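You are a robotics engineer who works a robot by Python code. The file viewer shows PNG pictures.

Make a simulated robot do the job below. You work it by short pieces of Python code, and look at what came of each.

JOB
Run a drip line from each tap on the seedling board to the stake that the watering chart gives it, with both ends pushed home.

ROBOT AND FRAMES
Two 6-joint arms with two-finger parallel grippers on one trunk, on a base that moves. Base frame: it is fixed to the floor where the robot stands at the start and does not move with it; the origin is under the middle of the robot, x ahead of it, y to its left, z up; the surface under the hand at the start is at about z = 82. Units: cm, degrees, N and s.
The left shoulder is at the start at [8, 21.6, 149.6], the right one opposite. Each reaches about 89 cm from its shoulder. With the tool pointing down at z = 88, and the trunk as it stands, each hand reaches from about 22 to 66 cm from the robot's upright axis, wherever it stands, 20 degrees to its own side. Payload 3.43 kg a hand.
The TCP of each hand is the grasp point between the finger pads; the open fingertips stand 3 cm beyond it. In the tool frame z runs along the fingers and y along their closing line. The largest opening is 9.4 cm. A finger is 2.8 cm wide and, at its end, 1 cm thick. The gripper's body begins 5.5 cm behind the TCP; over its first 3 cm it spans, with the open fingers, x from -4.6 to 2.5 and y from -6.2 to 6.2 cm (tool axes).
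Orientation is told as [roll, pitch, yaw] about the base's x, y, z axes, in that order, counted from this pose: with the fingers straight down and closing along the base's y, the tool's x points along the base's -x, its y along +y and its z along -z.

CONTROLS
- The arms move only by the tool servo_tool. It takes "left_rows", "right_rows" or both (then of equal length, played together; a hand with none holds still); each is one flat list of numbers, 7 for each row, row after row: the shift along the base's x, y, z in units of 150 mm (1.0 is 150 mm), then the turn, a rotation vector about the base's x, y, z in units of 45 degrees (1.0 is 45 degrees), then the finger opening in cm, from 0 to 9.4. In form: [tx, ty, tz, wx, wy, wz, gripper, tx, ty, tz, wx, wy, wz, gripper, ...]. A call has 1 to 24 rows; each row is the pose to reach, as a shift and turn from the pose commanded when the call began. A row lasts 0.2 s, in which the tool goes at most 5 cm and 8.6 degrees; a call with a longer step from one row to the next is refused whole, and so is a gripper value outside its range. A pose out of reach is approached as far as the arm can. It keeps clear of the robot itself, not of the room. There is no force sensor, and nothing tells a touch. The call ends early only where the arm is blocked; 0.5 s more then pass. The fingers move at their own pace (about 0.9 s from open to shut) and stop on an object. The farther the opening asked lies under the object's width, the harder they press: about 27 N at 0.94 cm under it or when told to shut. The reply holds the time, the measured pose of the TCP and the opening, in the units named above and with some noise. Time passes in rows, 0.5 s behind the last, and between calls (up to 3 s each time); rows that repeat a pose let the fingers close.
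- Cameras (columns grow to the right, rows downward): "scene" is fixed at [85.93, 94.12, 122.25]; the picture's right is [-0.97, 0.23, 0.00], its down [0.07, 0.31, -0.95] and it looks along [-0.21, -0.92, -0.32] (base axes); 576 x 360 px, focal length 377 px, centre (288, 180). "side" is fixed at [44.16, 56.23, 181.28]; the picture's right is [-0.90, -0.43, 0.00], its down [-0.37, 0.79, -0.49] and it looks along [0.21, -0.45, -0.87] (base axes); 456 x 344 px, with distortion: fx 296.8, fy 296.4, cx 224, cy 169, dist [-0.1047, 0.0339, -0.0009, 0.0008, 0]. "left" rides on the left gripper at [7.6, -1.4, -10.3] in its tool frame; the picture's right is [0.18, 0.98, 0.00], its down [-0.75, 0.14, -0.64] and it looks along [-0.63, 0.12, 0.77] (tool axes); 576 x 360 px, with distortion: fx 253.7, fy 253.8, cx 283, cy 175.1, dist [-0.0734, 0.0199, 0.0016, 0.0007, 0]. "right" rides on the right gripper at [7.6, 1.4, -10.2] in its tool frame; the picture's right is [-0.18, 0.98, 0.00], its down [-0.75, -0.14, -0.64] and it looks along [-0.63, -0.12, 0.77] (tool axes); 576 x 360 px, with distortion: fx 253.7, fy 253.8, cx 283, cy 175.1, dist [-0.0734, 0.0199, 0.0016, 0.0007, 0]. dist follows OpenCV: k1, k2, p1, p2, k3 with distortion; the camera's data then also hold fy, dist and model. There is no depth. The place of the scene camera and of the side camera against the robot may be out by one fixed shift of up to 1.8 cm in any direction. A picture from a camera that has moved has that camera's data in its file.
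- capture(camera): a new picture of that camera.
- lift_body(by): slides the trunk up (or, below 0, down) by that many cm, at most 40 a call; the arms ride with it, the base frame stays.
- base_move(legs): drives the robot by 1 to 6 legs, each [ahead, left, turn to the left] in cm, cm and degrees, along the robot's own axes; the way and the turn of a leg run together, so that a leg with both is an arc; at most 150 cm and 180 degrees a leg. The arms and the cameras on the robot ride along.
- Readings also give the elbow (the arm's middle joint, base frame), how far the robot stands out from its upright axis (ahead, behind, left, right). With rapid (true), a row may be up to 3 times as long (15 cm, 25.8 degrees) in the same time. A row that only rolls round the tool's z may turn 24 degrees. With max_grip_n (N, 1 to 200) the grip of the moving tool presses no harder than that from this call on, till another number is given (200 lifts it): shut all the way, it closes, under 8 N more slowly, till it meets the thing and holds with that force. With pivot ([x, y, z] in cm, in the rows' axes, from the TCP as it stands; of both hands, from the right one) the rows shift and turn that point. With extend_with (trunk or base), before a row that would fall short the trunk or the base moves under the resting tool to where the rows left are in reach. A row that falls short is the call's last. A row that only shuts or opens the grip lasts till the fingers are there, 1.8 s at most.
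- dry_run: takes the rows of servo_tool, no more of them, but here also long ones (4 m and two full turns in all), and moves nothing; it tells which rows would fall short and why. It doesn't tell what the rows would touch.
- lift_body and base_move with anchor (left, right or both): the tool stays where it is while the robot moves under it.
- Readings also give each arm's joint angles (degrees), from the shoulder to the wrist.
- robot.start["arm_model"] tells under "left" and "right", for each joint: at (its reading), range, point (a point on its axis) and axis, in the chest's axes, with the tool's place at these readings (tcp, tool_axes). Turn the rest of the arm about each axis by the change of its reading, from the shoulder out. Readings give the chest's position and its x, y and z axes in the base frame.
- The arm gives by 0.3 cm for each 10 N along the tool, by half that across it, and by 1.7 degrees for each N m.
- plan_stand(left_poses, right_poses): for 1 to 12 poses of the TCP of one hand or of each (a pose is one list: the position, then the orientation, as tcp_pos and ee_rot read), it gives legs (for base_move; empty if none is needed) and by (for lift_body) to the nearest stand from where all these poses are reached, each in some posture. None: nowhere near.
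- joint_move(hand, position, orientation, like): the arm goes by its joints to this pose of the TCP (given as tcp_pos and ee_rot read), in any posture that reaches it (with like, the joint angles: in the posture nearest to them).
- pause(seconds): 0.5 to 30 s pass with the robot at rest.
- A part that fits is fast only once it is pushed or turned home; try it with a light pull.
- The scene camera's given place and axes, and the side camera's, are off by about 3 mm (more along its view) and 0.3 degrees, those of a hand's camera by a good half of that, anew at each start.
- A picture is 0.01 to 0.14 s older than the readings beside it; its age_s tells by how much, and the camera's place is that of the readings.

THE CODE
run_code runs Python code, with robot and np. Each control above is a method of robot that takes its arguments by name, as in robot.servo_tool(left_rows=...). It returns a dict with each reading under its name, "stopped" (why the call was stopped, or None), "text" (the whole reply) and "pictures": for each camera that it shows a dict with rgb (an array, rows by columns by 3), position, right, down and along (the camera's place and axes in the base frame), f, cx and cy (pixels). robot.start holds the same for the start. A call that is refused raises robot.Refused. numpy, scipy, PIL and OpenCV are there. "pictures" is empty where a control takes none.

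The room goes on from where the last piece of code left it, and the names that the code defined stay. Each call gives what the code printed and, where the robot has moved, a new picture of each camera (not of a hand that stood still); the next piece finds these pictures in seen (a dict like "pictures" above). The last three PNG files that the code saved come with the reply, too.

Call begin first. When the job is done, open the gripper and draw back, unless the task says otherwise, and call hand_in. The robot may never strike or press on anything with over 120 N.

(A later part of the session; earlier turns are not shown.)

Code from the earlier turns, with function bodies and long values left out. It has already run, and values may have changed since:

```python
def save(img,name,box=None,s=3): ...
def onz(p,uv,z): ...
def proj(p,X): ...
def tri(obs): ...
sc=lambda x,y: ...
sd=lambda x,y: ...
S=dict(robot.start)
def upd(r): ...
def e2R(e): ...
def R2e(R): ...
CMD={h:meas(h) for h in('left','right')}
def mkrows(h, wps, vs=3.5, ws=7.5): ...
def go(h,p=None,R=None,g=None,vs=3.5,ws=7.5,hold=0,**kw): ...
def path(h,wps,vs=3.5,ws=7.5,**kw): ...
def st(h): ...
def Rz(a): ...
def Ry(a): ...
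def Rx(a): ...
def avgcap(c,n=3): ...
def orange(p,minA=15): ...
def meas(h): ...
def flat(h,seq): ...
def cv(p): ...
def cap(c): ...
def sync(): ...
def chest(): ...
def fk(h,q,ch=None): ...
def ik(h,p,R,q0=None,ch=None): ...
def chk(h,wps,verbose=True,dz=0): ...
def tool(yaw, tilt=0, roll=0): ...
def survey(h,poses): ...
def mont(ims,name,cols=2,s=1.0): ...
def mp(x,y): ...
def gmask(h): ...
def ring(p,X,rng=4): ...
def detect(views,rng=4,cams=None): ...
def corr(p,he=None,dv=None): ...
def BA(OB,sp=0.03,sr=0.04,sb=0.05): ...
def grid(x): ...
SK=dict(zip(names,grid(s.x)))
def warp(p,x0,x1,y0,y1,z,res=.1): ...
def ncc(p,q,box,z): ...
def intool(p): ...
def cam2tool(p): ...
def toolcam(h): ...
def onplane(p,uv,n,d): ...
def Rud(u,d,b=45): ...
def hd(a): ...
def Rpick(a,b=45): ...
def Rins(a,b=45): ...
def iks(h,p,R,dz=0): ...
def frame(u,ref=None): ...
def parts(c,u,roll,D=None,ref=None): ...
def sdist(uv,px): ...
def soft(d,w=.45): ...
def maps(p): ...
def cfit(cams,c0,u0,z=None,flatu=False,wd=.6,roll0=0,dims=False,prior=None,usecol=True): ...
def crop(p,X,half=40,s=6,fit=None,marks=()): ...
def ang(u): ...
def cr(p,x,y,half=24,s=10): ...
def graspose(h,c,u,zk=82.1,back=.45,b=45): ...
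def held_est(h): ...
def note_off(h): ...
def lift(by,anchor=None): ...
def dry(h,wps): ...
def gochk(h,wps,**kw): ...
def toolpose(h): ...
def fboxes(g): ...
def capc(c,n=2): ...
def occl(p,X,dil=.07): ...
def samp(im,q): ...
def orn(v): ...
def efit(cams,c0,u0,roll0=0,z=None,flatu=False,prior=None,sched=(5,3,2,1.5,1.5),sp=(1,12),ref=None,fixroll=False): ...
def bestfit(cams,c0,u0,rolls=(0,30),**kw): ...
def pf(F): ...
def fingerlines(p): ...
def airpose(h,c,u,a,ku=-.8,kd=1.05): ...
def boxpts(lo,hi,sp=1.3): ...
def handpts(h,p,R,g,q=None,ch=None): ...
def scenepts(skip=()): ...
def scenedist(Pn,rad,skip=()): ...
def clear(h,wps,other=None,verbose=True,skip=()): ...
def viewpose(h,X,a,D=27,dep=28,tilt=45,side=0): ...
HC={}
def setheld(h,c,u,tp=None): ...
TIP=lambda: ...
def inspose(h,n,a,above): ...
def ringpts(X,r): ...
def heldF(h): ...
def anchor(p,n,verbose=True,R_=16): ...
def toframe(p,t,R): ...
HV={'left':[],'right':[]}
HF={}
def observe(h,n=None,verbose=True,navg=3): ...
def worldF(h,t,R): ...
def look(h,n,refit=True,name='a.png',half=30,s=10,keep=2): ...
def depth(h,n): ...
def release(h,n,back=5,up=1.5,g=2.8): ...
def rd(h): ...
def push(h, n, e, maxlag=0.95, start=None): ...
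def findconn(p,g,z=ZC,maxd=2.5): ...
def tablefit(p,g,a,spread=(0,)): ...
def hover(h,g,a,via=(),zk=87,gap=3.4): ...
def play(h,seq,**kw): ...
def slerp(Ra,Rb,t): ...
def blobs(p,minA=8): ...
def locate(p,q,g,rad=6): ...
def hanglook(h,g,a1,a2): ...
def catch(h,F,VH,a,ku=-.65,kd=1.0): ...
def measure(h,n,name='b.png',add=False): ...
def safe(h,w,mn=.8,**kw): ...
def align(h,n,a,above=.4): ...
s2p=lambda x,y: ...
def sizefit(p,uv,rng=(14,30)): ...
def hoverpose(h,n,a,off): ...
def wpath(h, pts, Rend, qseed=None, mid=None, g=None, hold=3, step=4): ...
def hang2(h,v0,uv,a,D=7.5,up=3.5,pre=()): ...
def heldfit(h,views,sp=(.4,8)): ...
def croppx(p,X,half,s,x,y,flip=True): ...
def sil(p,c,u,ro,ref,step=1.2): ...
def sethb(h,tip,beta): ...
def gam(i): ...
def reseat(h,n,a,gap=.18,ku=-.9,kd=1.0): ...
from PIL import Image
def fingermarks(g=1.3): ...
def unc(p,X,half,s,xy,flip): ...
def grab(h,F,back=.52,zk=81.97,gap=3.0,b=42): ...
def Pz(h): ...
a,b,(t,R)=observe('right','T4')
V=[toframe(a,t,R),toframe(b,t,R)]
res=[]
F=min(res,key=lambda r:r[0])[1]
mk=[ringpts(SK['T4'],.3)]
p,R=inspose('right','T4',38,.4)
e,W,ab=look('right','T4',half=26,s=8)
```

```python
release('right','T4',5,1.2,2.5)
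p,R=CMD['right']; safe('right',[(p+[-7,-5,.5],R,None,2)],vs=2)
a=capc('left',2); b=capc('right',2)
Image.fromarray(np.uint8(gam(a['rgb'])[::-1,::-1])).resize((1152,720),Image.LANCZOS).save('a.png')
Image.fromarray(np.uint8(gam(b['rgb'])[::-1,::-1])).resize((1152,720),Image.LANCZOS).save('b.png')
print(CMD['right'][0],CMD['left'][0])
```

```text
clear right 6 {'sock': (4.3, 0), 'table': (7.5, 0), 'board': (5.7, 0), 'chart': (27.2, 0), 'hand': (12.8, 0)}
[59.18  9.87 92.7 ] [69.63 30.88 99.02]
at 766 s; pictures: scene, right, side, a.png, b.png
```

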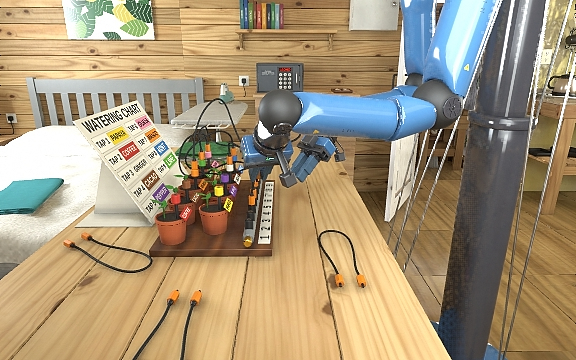

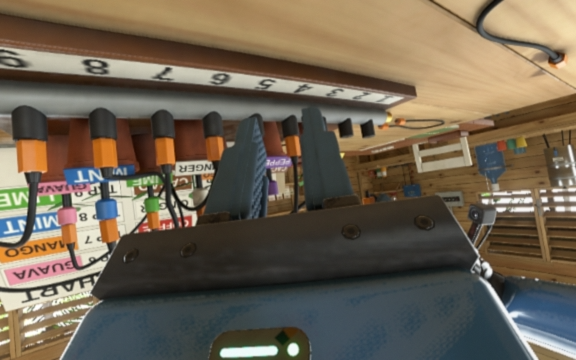

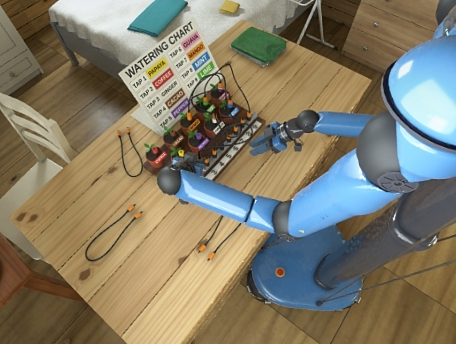

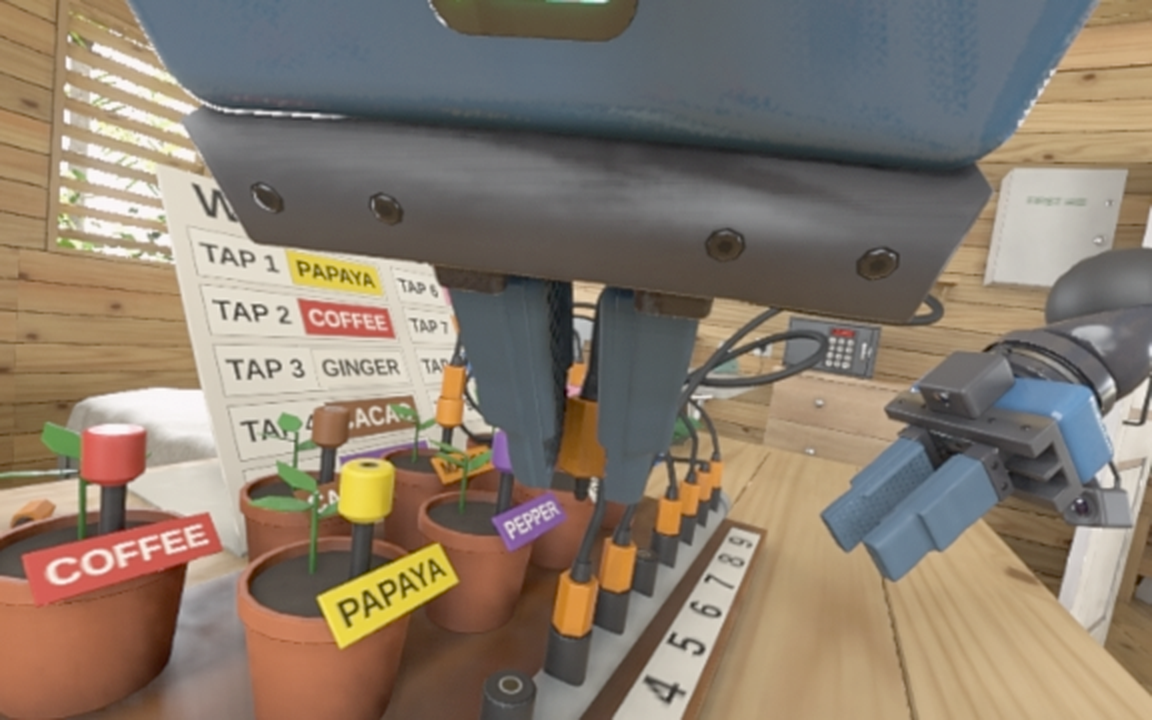

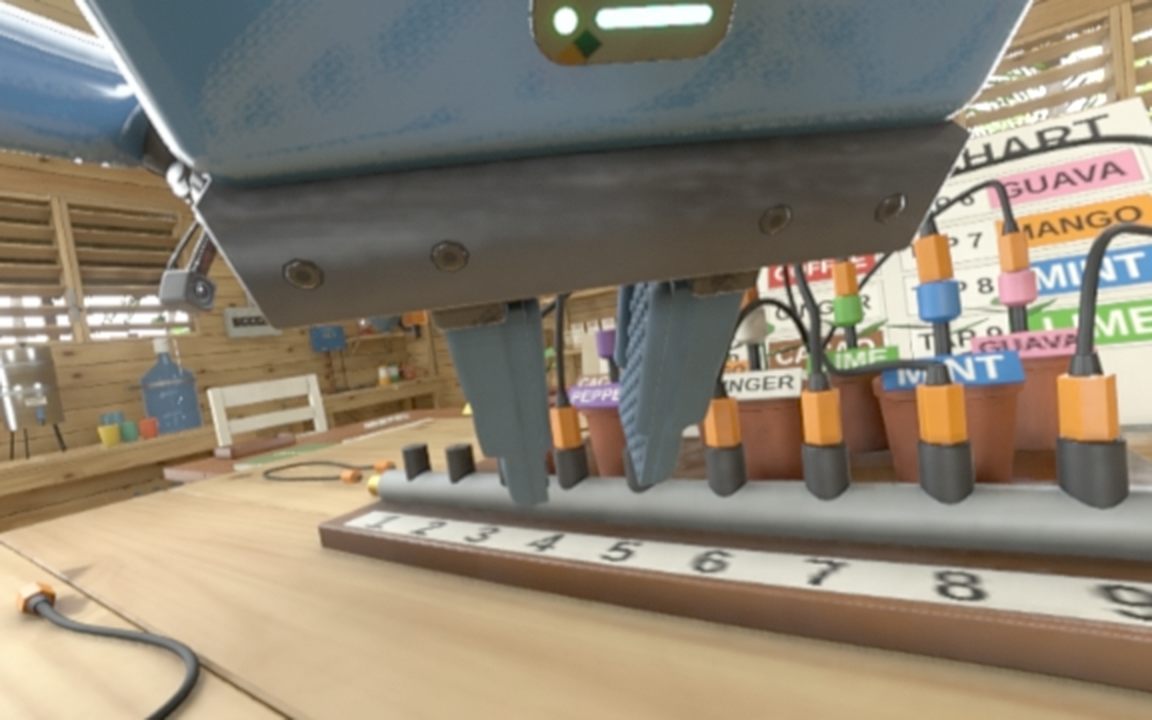

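```python
for dz in(0,-6,-10):
    for a_ in(-72,-60):
        p,R=inspose('left','brown',a_,-1); print(dz,a_,iks('left',p,R,dz)[:1])
    for a_ in(15,25):
        p,R=viewpose('right',SK['brown']+[0,0,1],a_,31,28); print('  view',a_,p,iks('right',p,R,dz)[:1])
```

```text
0 -72 [([6.0, 40.0, 0.0, 36.0, 44.0, -72.0, -91.0], 34)]
0 -60 [([5.0, 31.0, 0.0, 52.0, 41.0, -68.0, -76.0], 47)]
  view 15 [ 73.49  19.   108.2 ] [([-37.0, 11.0, 0.0, 101.0, -17.0, -70.0, 22.0], 45)]
  view 25 [ 74.6   16.65 108.2 ] [([-30.0, 9.0, 0.0, 103.0, -4.0, -68.0, 5.0], 44)]
-6 -72 [([6.0, 36.0, 0.0, 54.0, 41.0, -82.0, -81.0], 33)]
-6 -60 [([5.0, 29.0, 0.0, 66.0, 38.0, -78.0, -68.0], 37)]
  view 15 [ 73.49  19.   108.2 ] [([-37.0, 14.0, 0.0, 108.0, -16.0, -80.0, 19.0], 35)]
  view 25 [ 74.6   16.65 108.2 ] [([-30.0, 12.0, 0.0, 110.0, -4.0, -78.0, 5.0], 37)]
-10 -72 [([6.0, 35.0, 0.0, 62.0, 41.0, -88.0, -76.0], 27)]
-10 -60 [([5.0, 29.0, 0.0, 73.0, 38.0, -83.0, -63.0], 32)]
  view 15 [ 73.49  19.   108.2 ] [([-37.0, 17.0, 0.0, 112.0, -16.0, -86.0, 17.0], 29)]
  view 25 [ 74.6   16.65 108.2 ] [([-30.0, 16.0, 0.0, 114.0, -4.0, -85.0, 4.0], 30)]
at 766 s; pictures: none, as the robot has not moved
```

```python
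safe('right',[([57,5,100],Rins(30),1.5),([58,8,109],Rins(22),None,0)])
lift(-7,'both')
p,R=inspose('left','brown',-68,2.5)
safe('left',[([72,33,106],R,None),(p+[0,1,3],R,None),(p,R,None,2)],vs=2.5)
s=capc('scene',2); b=capc('right',2)
mont([crop(s,np.array([76,20,100.]),70,4),gam(crop(b,np.array([78,22,100.]),140,2))[::-1,::-1]],'a.png',2)
```

```text
clear right 8 {'sock': (9.6, 0), 'table': (9.6, 0), 'board': (9.6, 0), 'chart': (33.6, 0), 'hand': (18.7, 0)}
chest z 142.49 {'left': array([-0.06,  0.16,  0.1 ]), 'right': array([-0.11,  0.15,  0.17])}
clear left 15 {'sock': (3.5, 12), 'table': (15.7, 12), 'board': (13.9, 12), 'chart': (13.8, 12), 'hand': (16.9, 12)}
at 773 s; pictures: scene, right, left, side, a.png
```

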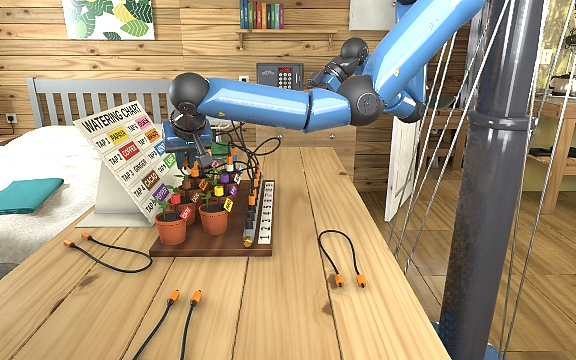

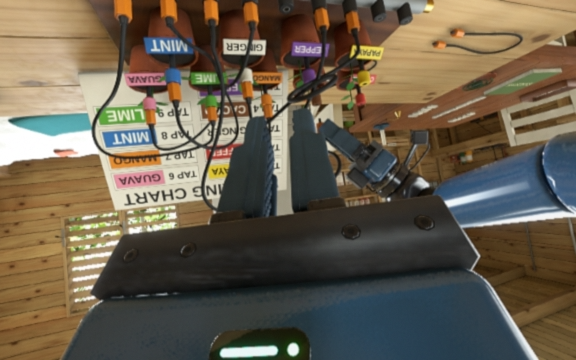

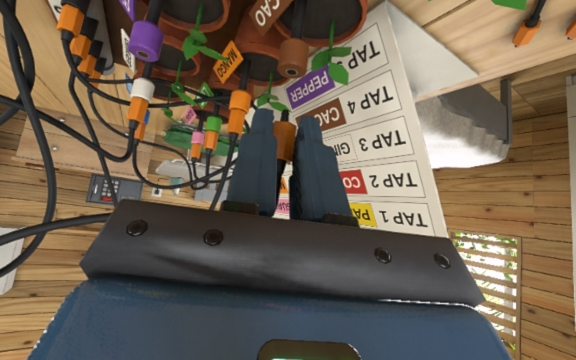

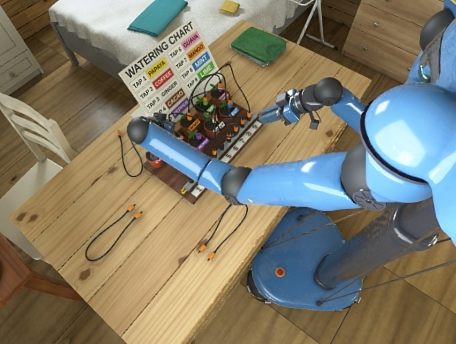

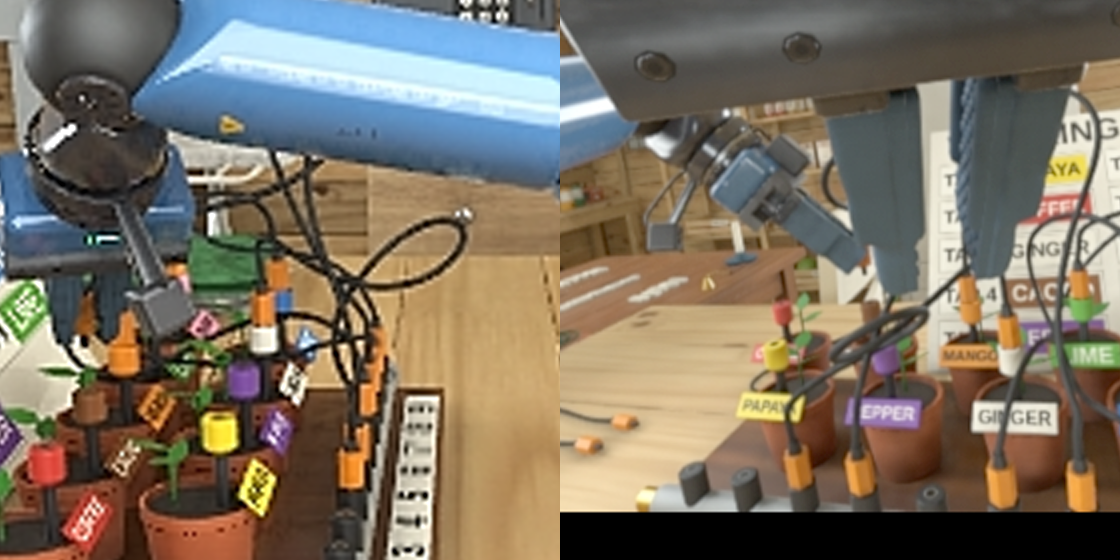

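```python
p,R=viewpose('right',SK['brown']+[0,0,1.5],24,32,28); safe('right',[(p,R,None,3)],vs=2)
F=measure('left','brown'); print(Pz('left'),S['left_finger_gap'])
```

```text
clear right 11 {'sock': (10.7, 7), 'table': (19.4, 6), 'board': (22.4, 4), 'chart': (28.9, 7), 'hand': (7.1, 7)}
anchor left [-0.03  0.02 -0.  ] [('purple', np.float64(0.95), [-0.1, 0.1]), ('brown', np.float64(0.95), [0.0, -0.0])]
anchor right [-0.03  0.08  0.02] [('yellow', np.float64(0.98), [0.0, 0.0]), ('red', np.float64(0.88), [0.1, -0.1]), ('brown', np.float64(0.93), [0.0, 0.0])]
held left c [-0.6   0.03  2.87] beta 45.8 uy -0.0 tip [0.84 0.03 4.27] roll 30 rms 0.35 [47, 37] [0.01 0.01 0.02 0.22 0.62 3.13]
3.16 1.43
at 777 s; pictures: scene, right, side, b.png
```

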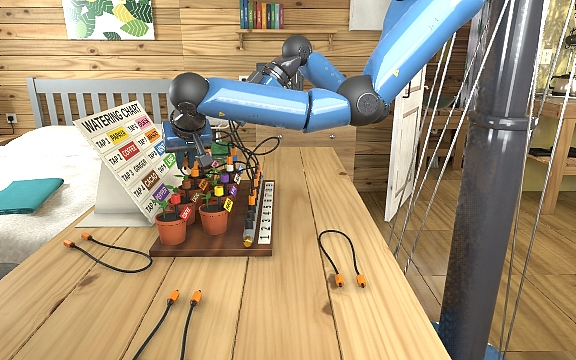

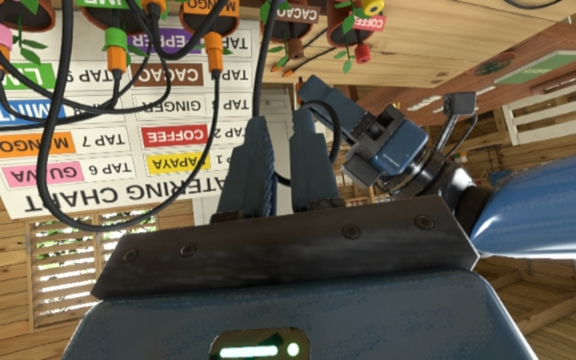

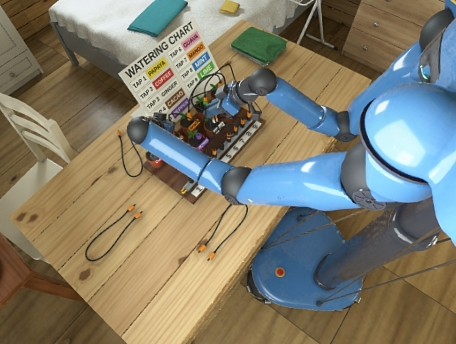

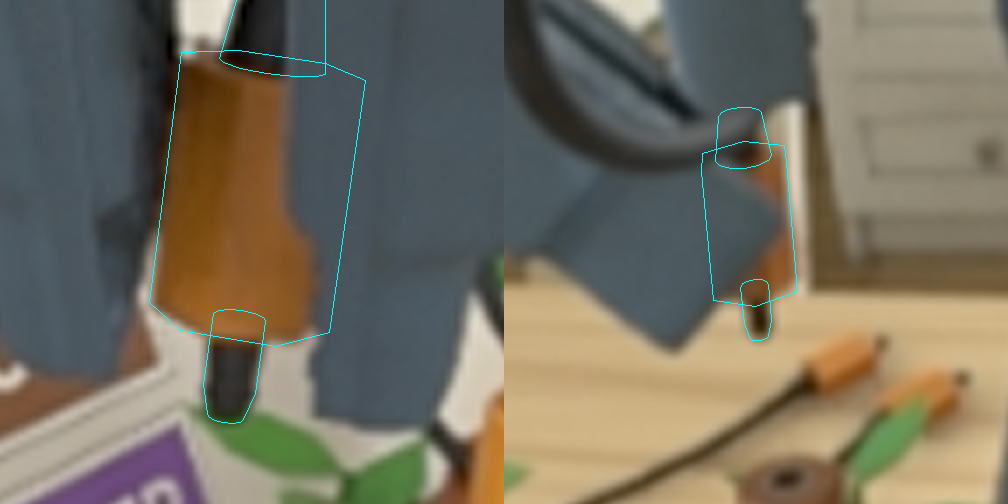

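```python
e,W,ab=align('left','brown',-68)
```

```text
clear left 5 {'sock': (1.5, 1), 'table': (13.5, 1), 'board': (11.7, 1), 'chart': (12.5, 1), 'hand': (7.6, 0)}
held left c [-0.58  0.03  2.82] beta 43.7 uy 0.1 tip [0.8  0.03 4.28] roll 19 rms 0.33 [46, 39, 35] [0.01 0.01 0.01 0.23 0.51 3.09]
tip-socket [-0.1  -0.06  0.48] axis [ 0.7 -2.2] tool-cmd [-0.08 -0.04  0.01] anch 2 3
at 782 s; pictures: scene, left, side, a.png
```

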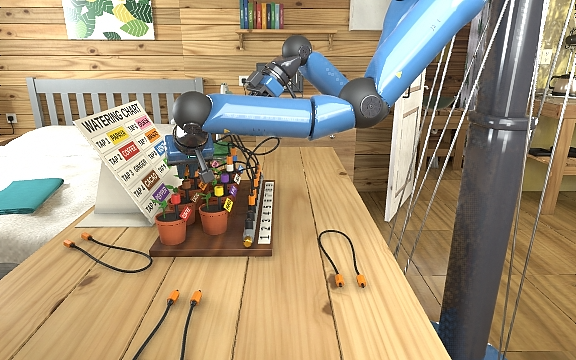

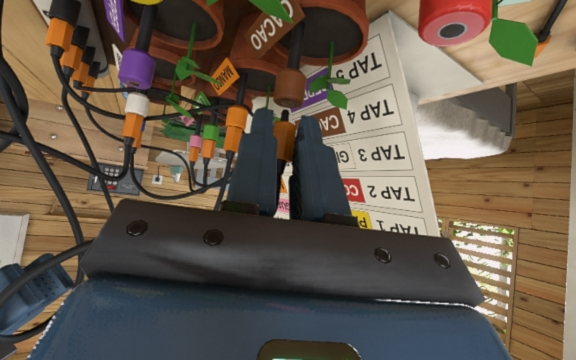

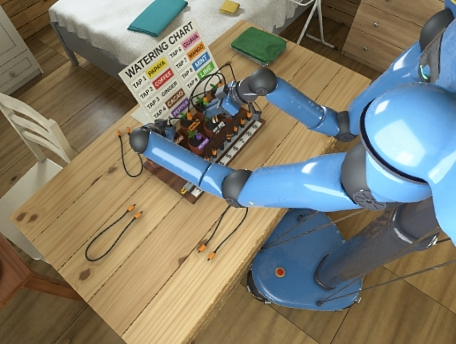

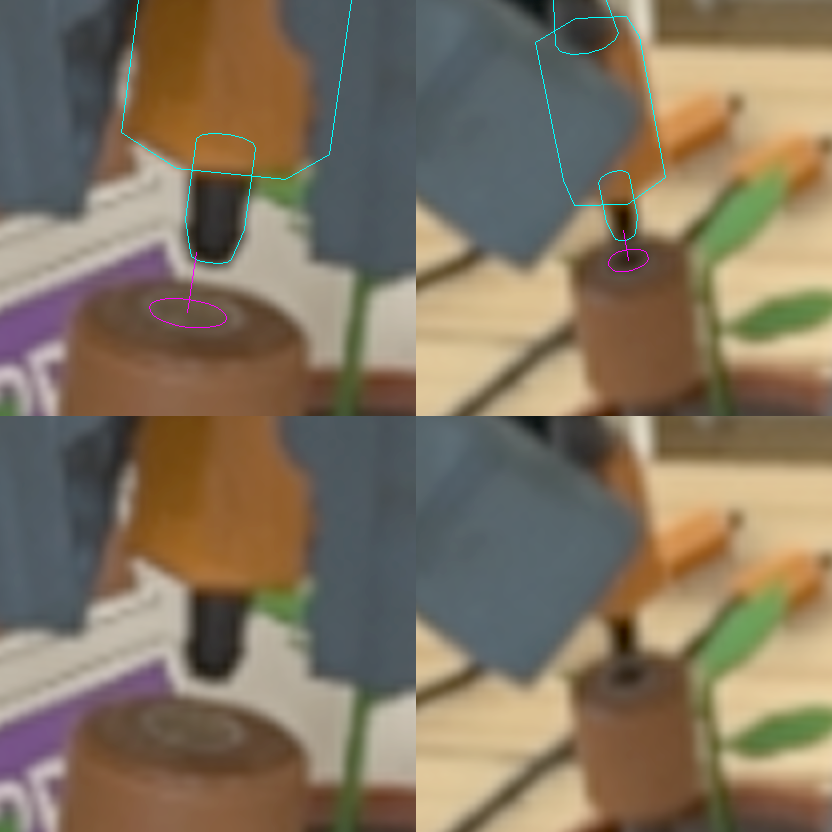

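```python
e2=e+np.array([.02,.01,0]); print(push('left','brown',e2))
```

```text
cmd depth 0.55 real 0.30 lag [ 0.02 -0.02  0.25] gap 1.43
cmd depth 1.15 real 0.53 lag [-0.02  0.01  0.62] gap 1.43
cmd depth 1.45 real 0.92 lag [ 0.01 -0.01  0.53] gap 1.43
cmd depth 1.60 real 0.97 lag [ 0.03 -0.04  0.63] gap 1.43
cmd depth 0.70 real 0.87 lag [ 0.05 -0.06 -0.17] gap 1.43
cmd depth 0.97 real 0.88 lag [-0.01 -0.12  0.1 ] gap 1.43
True
at 788 s; pictures: scene, left, side, b.png
```

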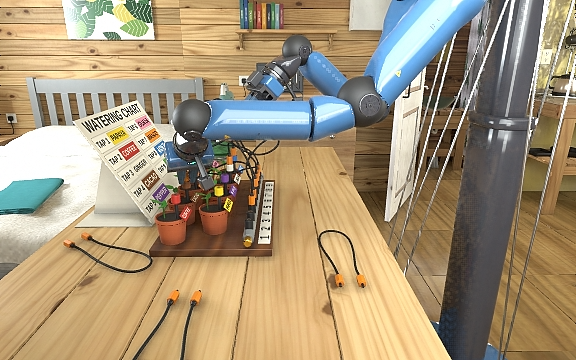

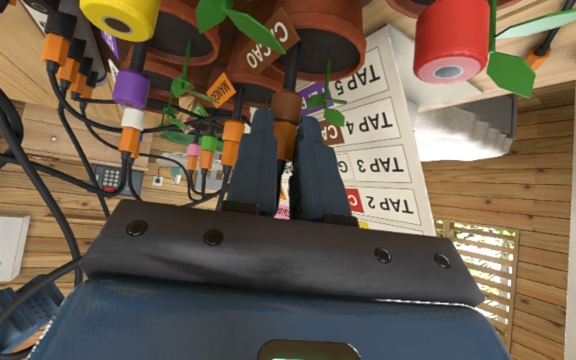

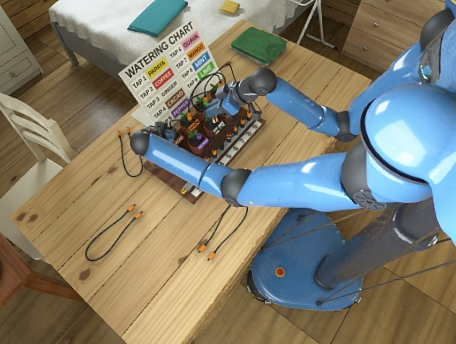

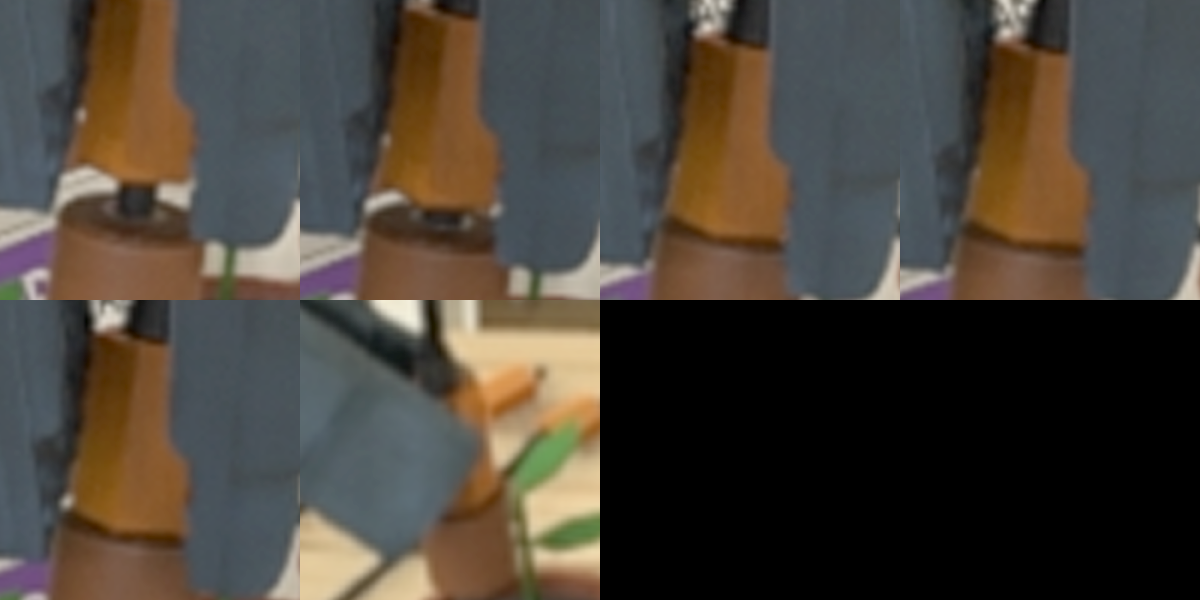

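```python
def pulltest(h,n,up=.35):
    p=CMD[h][0].copy(); f=lambda:np.mean([rd(h) for _ in range(3)],0); z0=f()[2]; im=[gam(crop(capc(h,2),SK[n]+[0,0,.3],16,10))[::-1,::-1]]
    go(h,p+[0,0,up],vs=.3,hold=3); z1=f()[2]; im.append(gam(crop(capc(h,2),SK[n]+[0,0,.3],16,10))[::-1,::-1])
    go(h,p,vs=.3,hold=2); z2=f()[2]; print('rose',round(z1-z0,2),'of',up,'back',round(z2-z0,2)); mont(im,'a.png',2)
pulltest('left','brown',.37)
```

```text
rose -0.03 of 0.37 back -0.04
at 790 s; pictures: scene, side, a.png
```

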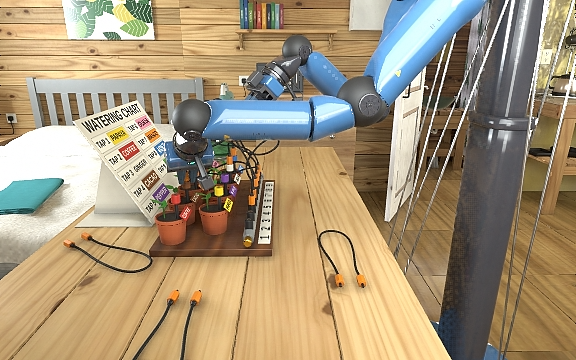

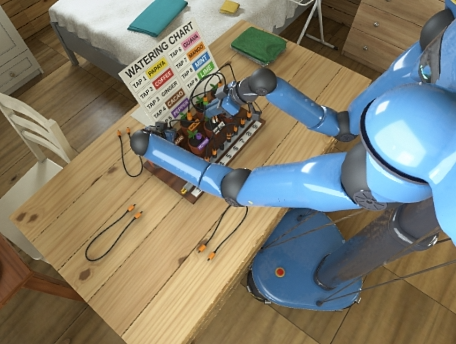

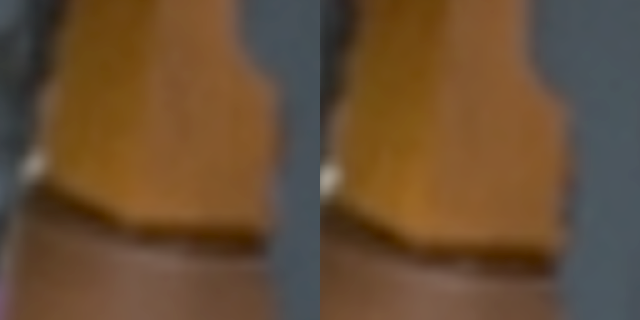

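```python
p,R=CMD['right']; d=R[:,2]; safe('right',[(p-4*d-4*hd(24),R,None,1)],vs=2)
release('left','brown',3,3)
p,R=CMD['left']; safe('left',[(p+[-2.5,7,4],R,None,2)],mn=.5,vs=2)
a=capc('left',2); b=capc('right',2); s=capc('scene',2)
X=np.array([78,22,99.])
mont([gam(crop(a,X,140,2))[::-1,::-1],gam(crop(b,X,140,2))[::-1,::-1],crop(s,X,70,4),gam(crop(a,SK['brown']+[0,0,1],35,8))[::-1,::-1]],'a.png',2)
```

```text
clear right 4 {'sock': (11.8, 0), 'table': (19.2, 1), 'board': (23.4, 0), 'chart': (31.1, 0), 'hand': (10.7, 0)}
clear left 6 {'sock': (4.2, 0), 'table': (16.1, 0), 'board': (14.3, 0), 'chart': (16.2, 0), 'hand': (16.2, 0)}
at 795 s; pictures: scene, right, left, side, a.png
```

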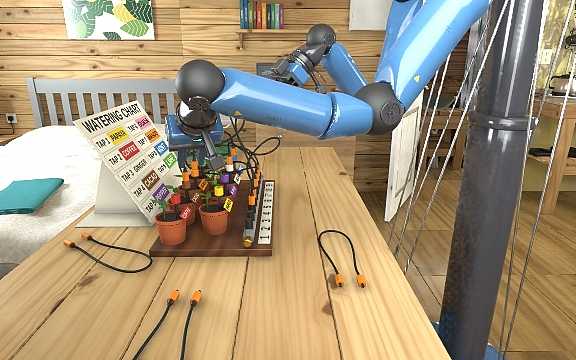

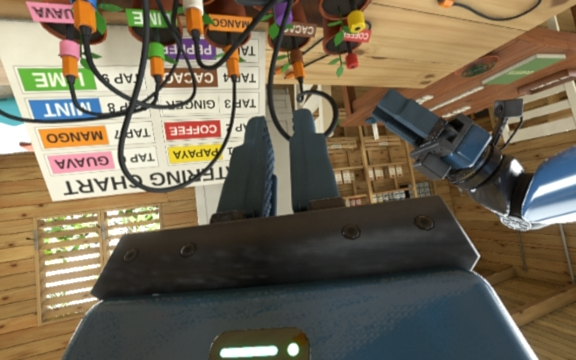

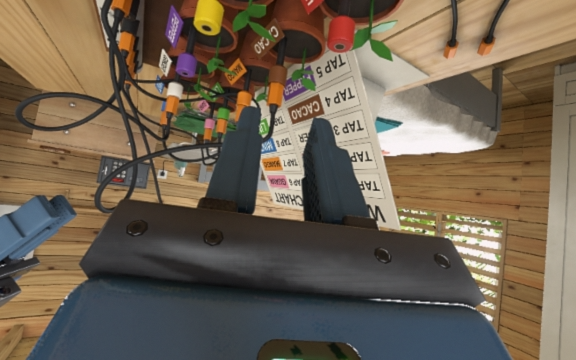

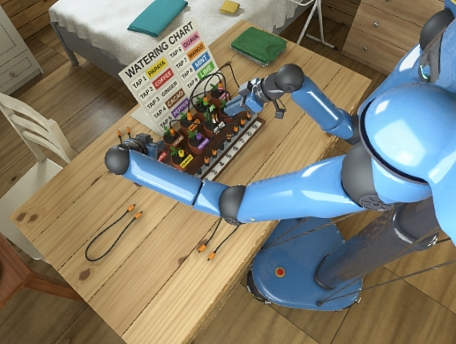

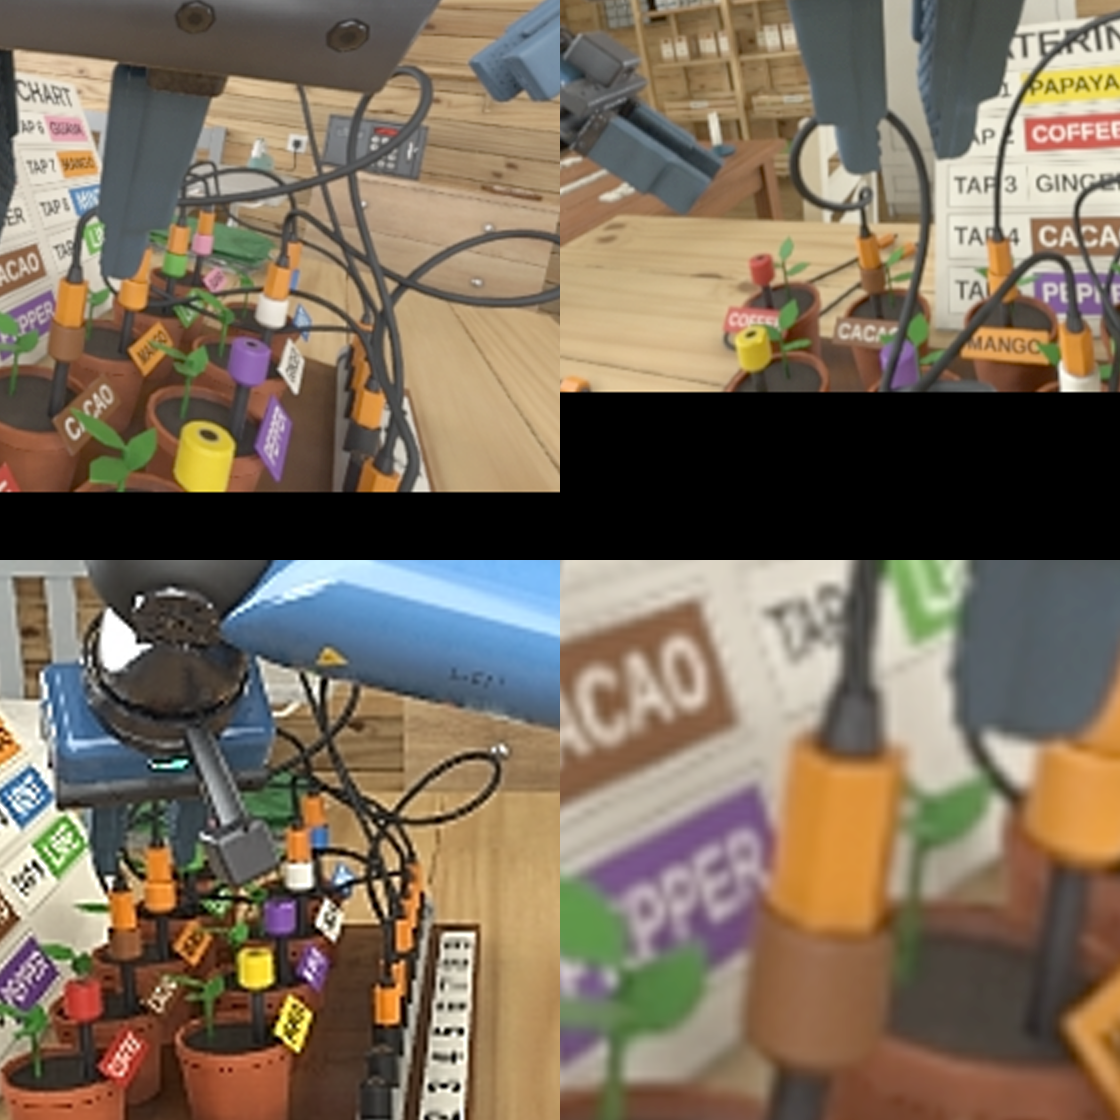

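```python
safe('right',[([60,8,110],Rins(25),None),([59,-6,108],Rins(42),5),([63,-18,102],Rins(60),5,0)])
p,R=CMD['left']; safe('left',[([80,42,108],R,None),([68,44,106],Rins(-55),None,0)])
lift(7,'both')
p,R=graspose('left',[54,49],hd(90),87)
w=wpath('left',[[59,44,102],p+[0,0,6]],R,g=3.4,hold=0); chk('left',w); cl=clear('left',w)
if min(v[0] for v in cl.values())>2:
    F=hover('left',np.array([54,49,82.7]),90,via=w)
```

```text
clear right 16 {'sock': (15.8, 0), 'table': (17.1, 15), 'board': (17.4, 15), 'chart': (32.0, 15), 'hand': (20.6, 0)}
clear left 9 {'sock': (8.8, 0), 'table': (19.6, 8), 'board': (18.3, 0), 'chart': (23.3, 0), 'hand': (31.1, 0)}
chest z 149.07 {'left': array([0.01, 0.09, 0.15]), 'right': array([-0.06,  0.15,  0.04])}
chk left n 14 worst margin 12.7 (0, array([  33.,    5.,    0.,  106.,   40., -102.,  -77.])) end q [ -1. -13.   0. 105. -45. -92. -91.] elbow z 112.7 jump 7
clear left 16 {'sock': (15.8, 15), 'table': (11.2, 15), 'board': (14.2, 15), 'chart': (37.4, 0), 'hand': (31.1, 0)}
clear left 23 {'sock': (13.1, 19), 'table': (5.2, 19), 'board': (9.1, 19), 'chart': (37.4, 0), 'hand': (31.1, 0)}
c [54.33 49.16 82.7 ] u [0.07 1.   0.  ] az 86.2 roll 45 rms 0.27 n [99] sd [ 0.01  0.01  1.   12.    0.39  2.17]
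at 807 s; pictures: scene, right, left, side, a.png
```

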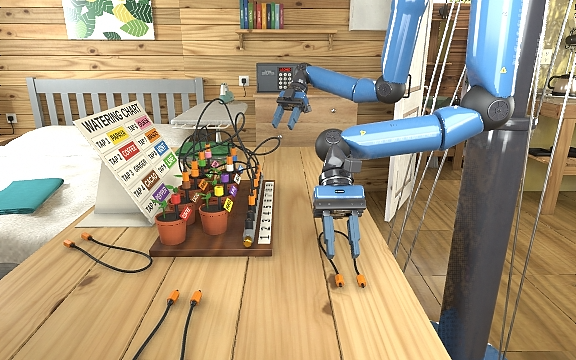

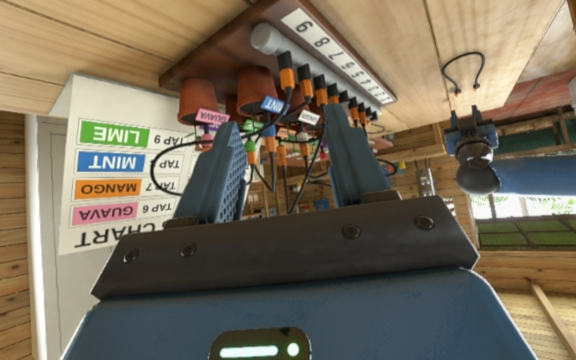

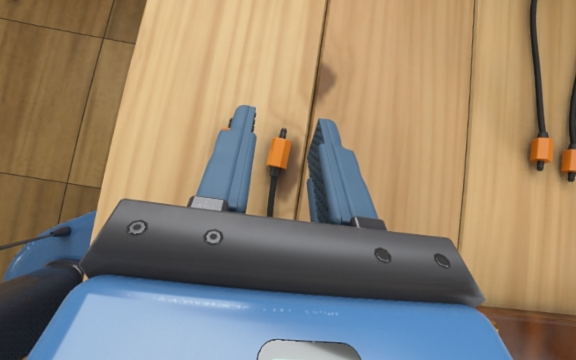

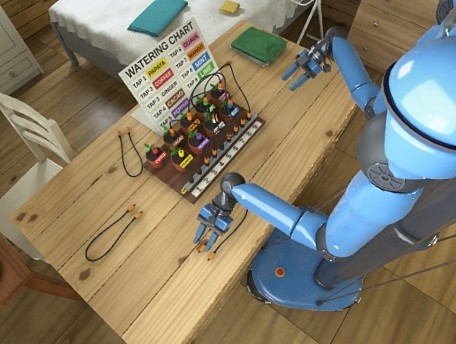

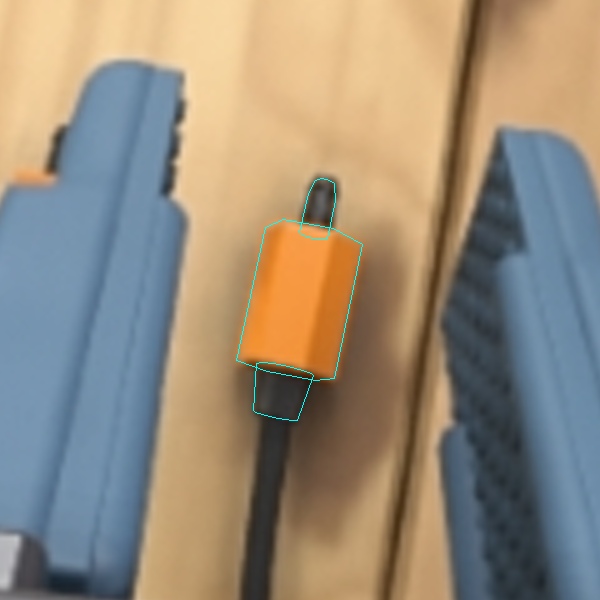

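```python
grab('left',F,gap=2.7)
```

```text
clear left 5 {'sock': (12.1, 1), 'table': (1.8, 1), 'board': (6.9, 1), 'chart': (37.0, 1), 'hand': (31.1, 0)}
c [54.26 49.14 82.7 ] u [0.07 1.   0.  ] az 85.9 roll 53 rms 0.37 n [108] sd [ 0.    0.01  1.   12.    0.29  3.81]
gap 1.35 (array([-0.51,  0.  ,  2.9 ]), array([0.67, 0.  , 0.74]))
at 811 s; pictures: scene, left, side, a.png
```

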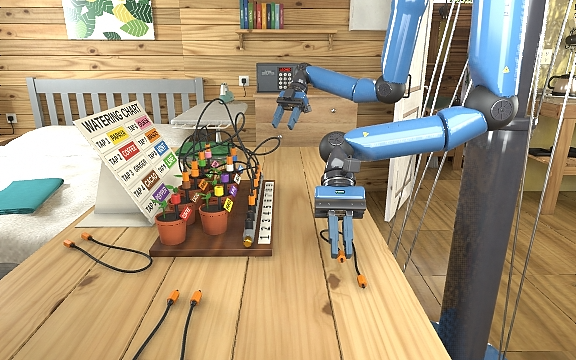

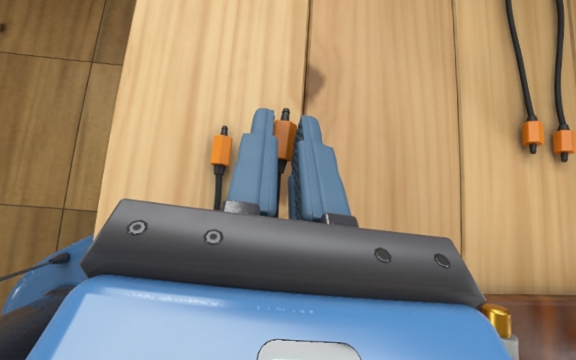

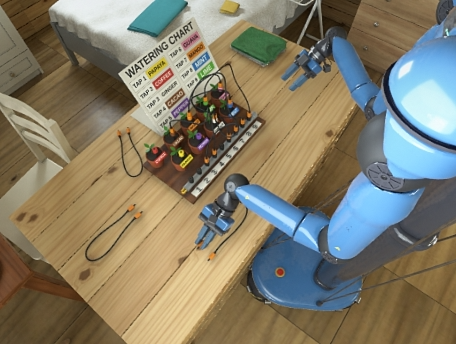

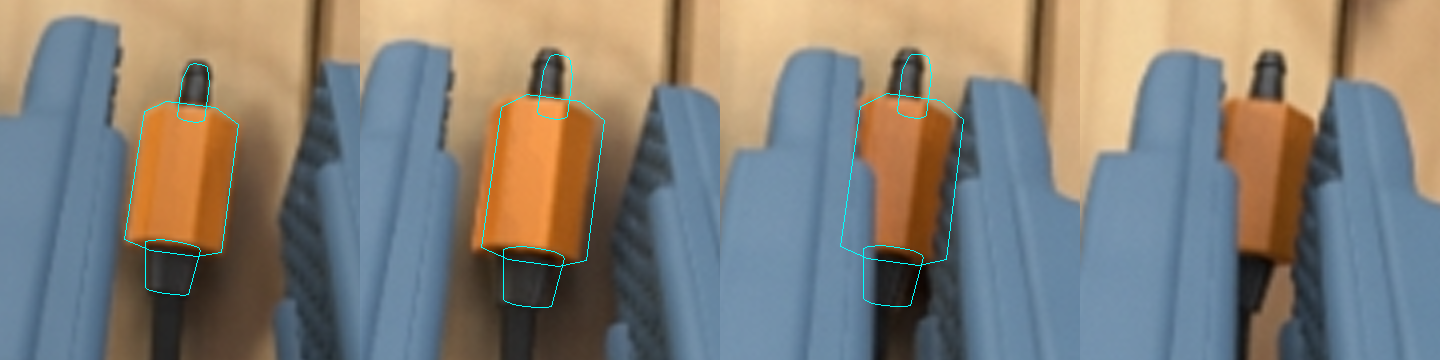

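```python
w=wpath('left',[[56,40,101],[56,22,114],[56.5,7,124.3]],Rins(-25),hold=1); chk('left',w); cl=clear('left',w)
gochk('left',w,vs=2.5); note_off('left'); upd(robot.pause(seconds=4))
s=capc('scene',2); d=capc('side',2); b=capc('right',2)
print(locate(b,s,np.array([61,0,89.]),9))
save(crop(s,np.array([58,7,104.]),90,4),'a.png',None,1)
```

```text
chk left n 14 worst margin 1.0 (10, array([ -46.,   -5.,    0.,  146.,  -23., -103.,   -2.])) end q [ -51.    5.    0.  144.  -18. -107.   13.] elbow z 112.7 jump 9
clear left 27 {'sock': (13.3, 0), 'table': (6.7, 0), 'board': (10.6, 0), 'chart': (38.1, 0), 'hand': (17.2, 25)}
chk left n 14 worst margin 1.0 (10, array([ -46.,   -5.,    0.,  146.,  -23., -103.,   -2.])) end q [ -51.    5.    0.  144.  -18. -107.   13.] elbow z 112.7 jump 9
[(np.float64(0.48), array([56.02,  0.38, 89.92]), array([3.3, 3.4]))]
at 822 s; pictures: scene, left, side, a.png
```

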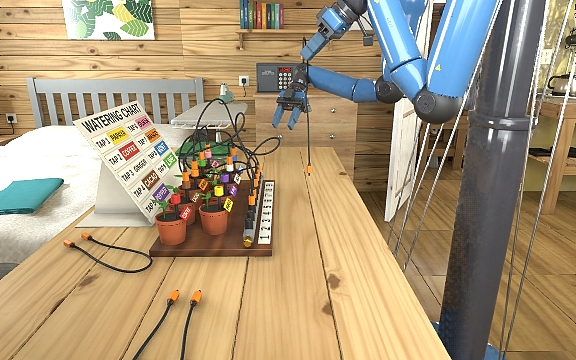

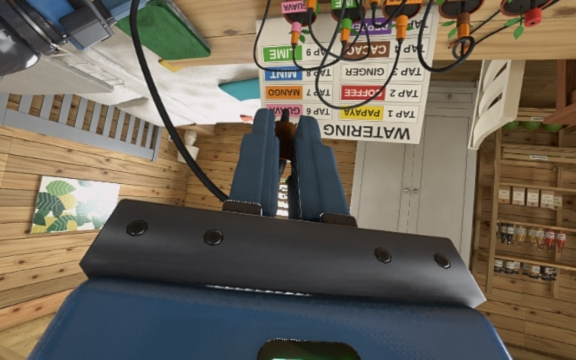

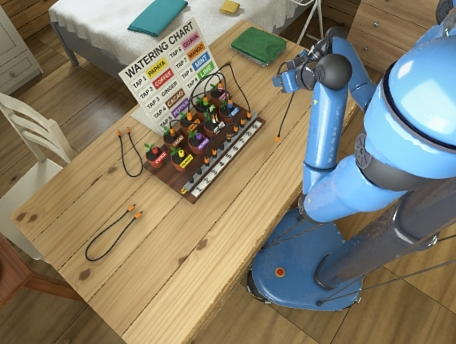

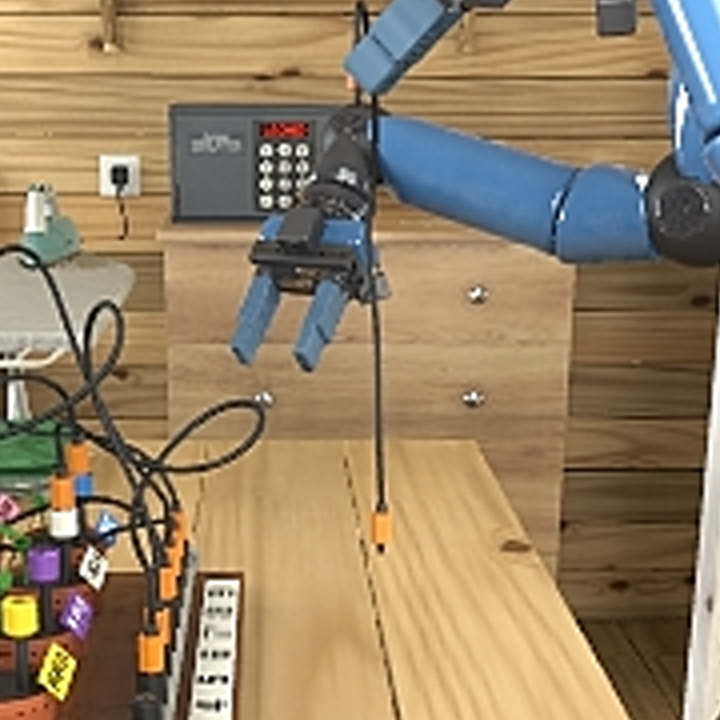

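```python
safe('left',[(CMD['left'][0]+[5,0,0],CMD['left'][1],None,1)],vs=.5); upd(robot.pause(seconds=6))
F,VH=hanglook('right',np.array([61,.4,89.9]),60,64)
```

```text
clear left 3 {'sock': (28.6, 1), 'table': (29.0, 1), 'board': (37.7, 1), 'chart': (47.7, 1), 'hand': (18.6, 0)}
[(np.float64(0.12), array([60.99,  0.77, 89.42]), array([3.2, 3.7]))]
clear right 10 {'sock': (8.5, 6), 'table': (7.4, 6), 'board': (7.2, 6), 'chart': (31.9, 2), 'hand': (20.2, 0)}
c [60.99  0.66 89.69] u [ 0.02  0.17 -0.99] az 83.8 roll -23 rms 0.5 n [54, 86, 22] sd [0.02 0.03 0.02 0.6  1.09 1.4 ]
at 840 s; pictures: scene, right, left, side, a.png
```

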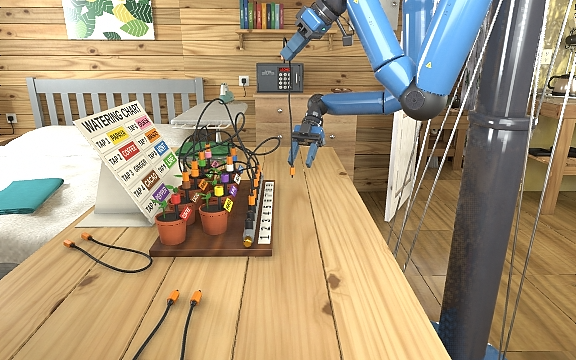

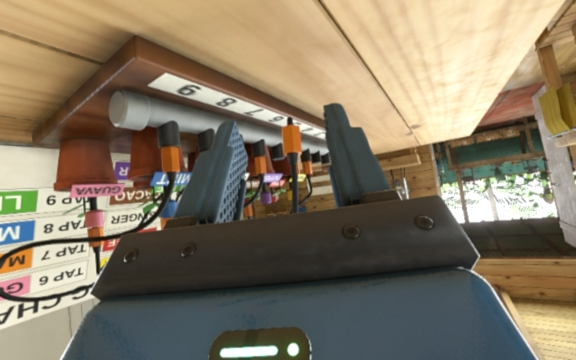

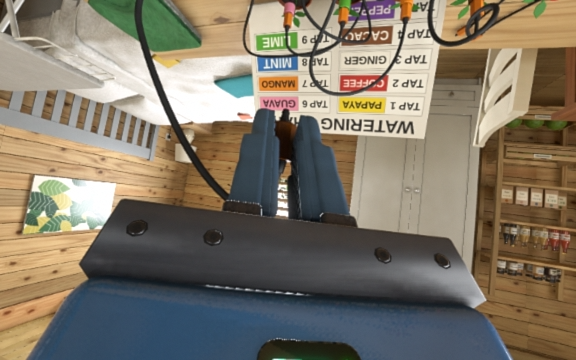

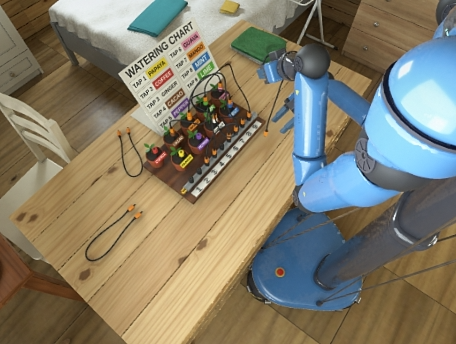

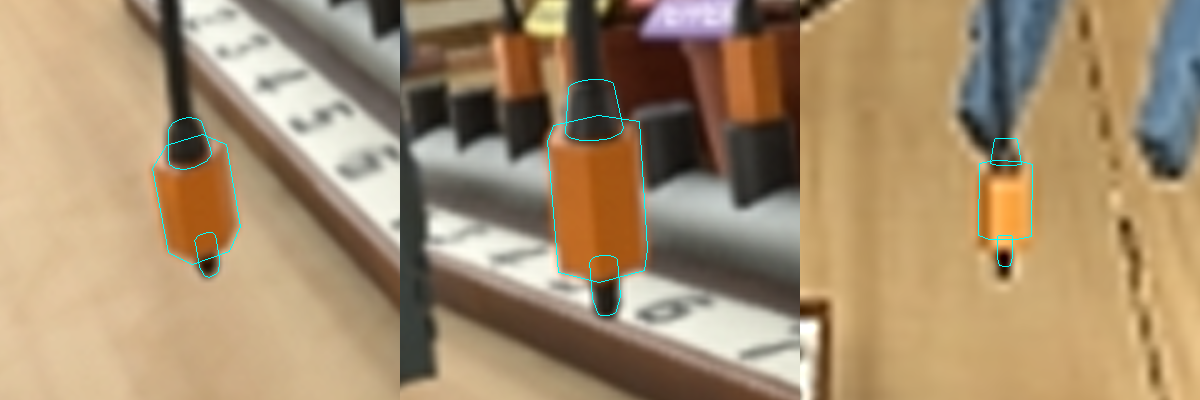

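```python
catch('right',F,VH,64,ku=-.68)
```

```text
clear right 8 {'sock': (7.1, 4), 'table': (5.6, 1), 'board': (5.3, 4), 'chart': (30.9, 4), 'hand': (20.7, 1)}
c [61.06  1.01 89.56] u [ 0.01  0.14 -0.99] az 85.9 roll -23 rms 0.65 n [54, 86, 107, 21] sd [0.01 0.03 0.01 0.48 0.77 0.97]
gap 1.44 (array([-0.21,  0.  ,  2.77]), array([ 0.71, -0.  ,  0.71]))
at 850 s; pictures: scene, right, side, a.png
```

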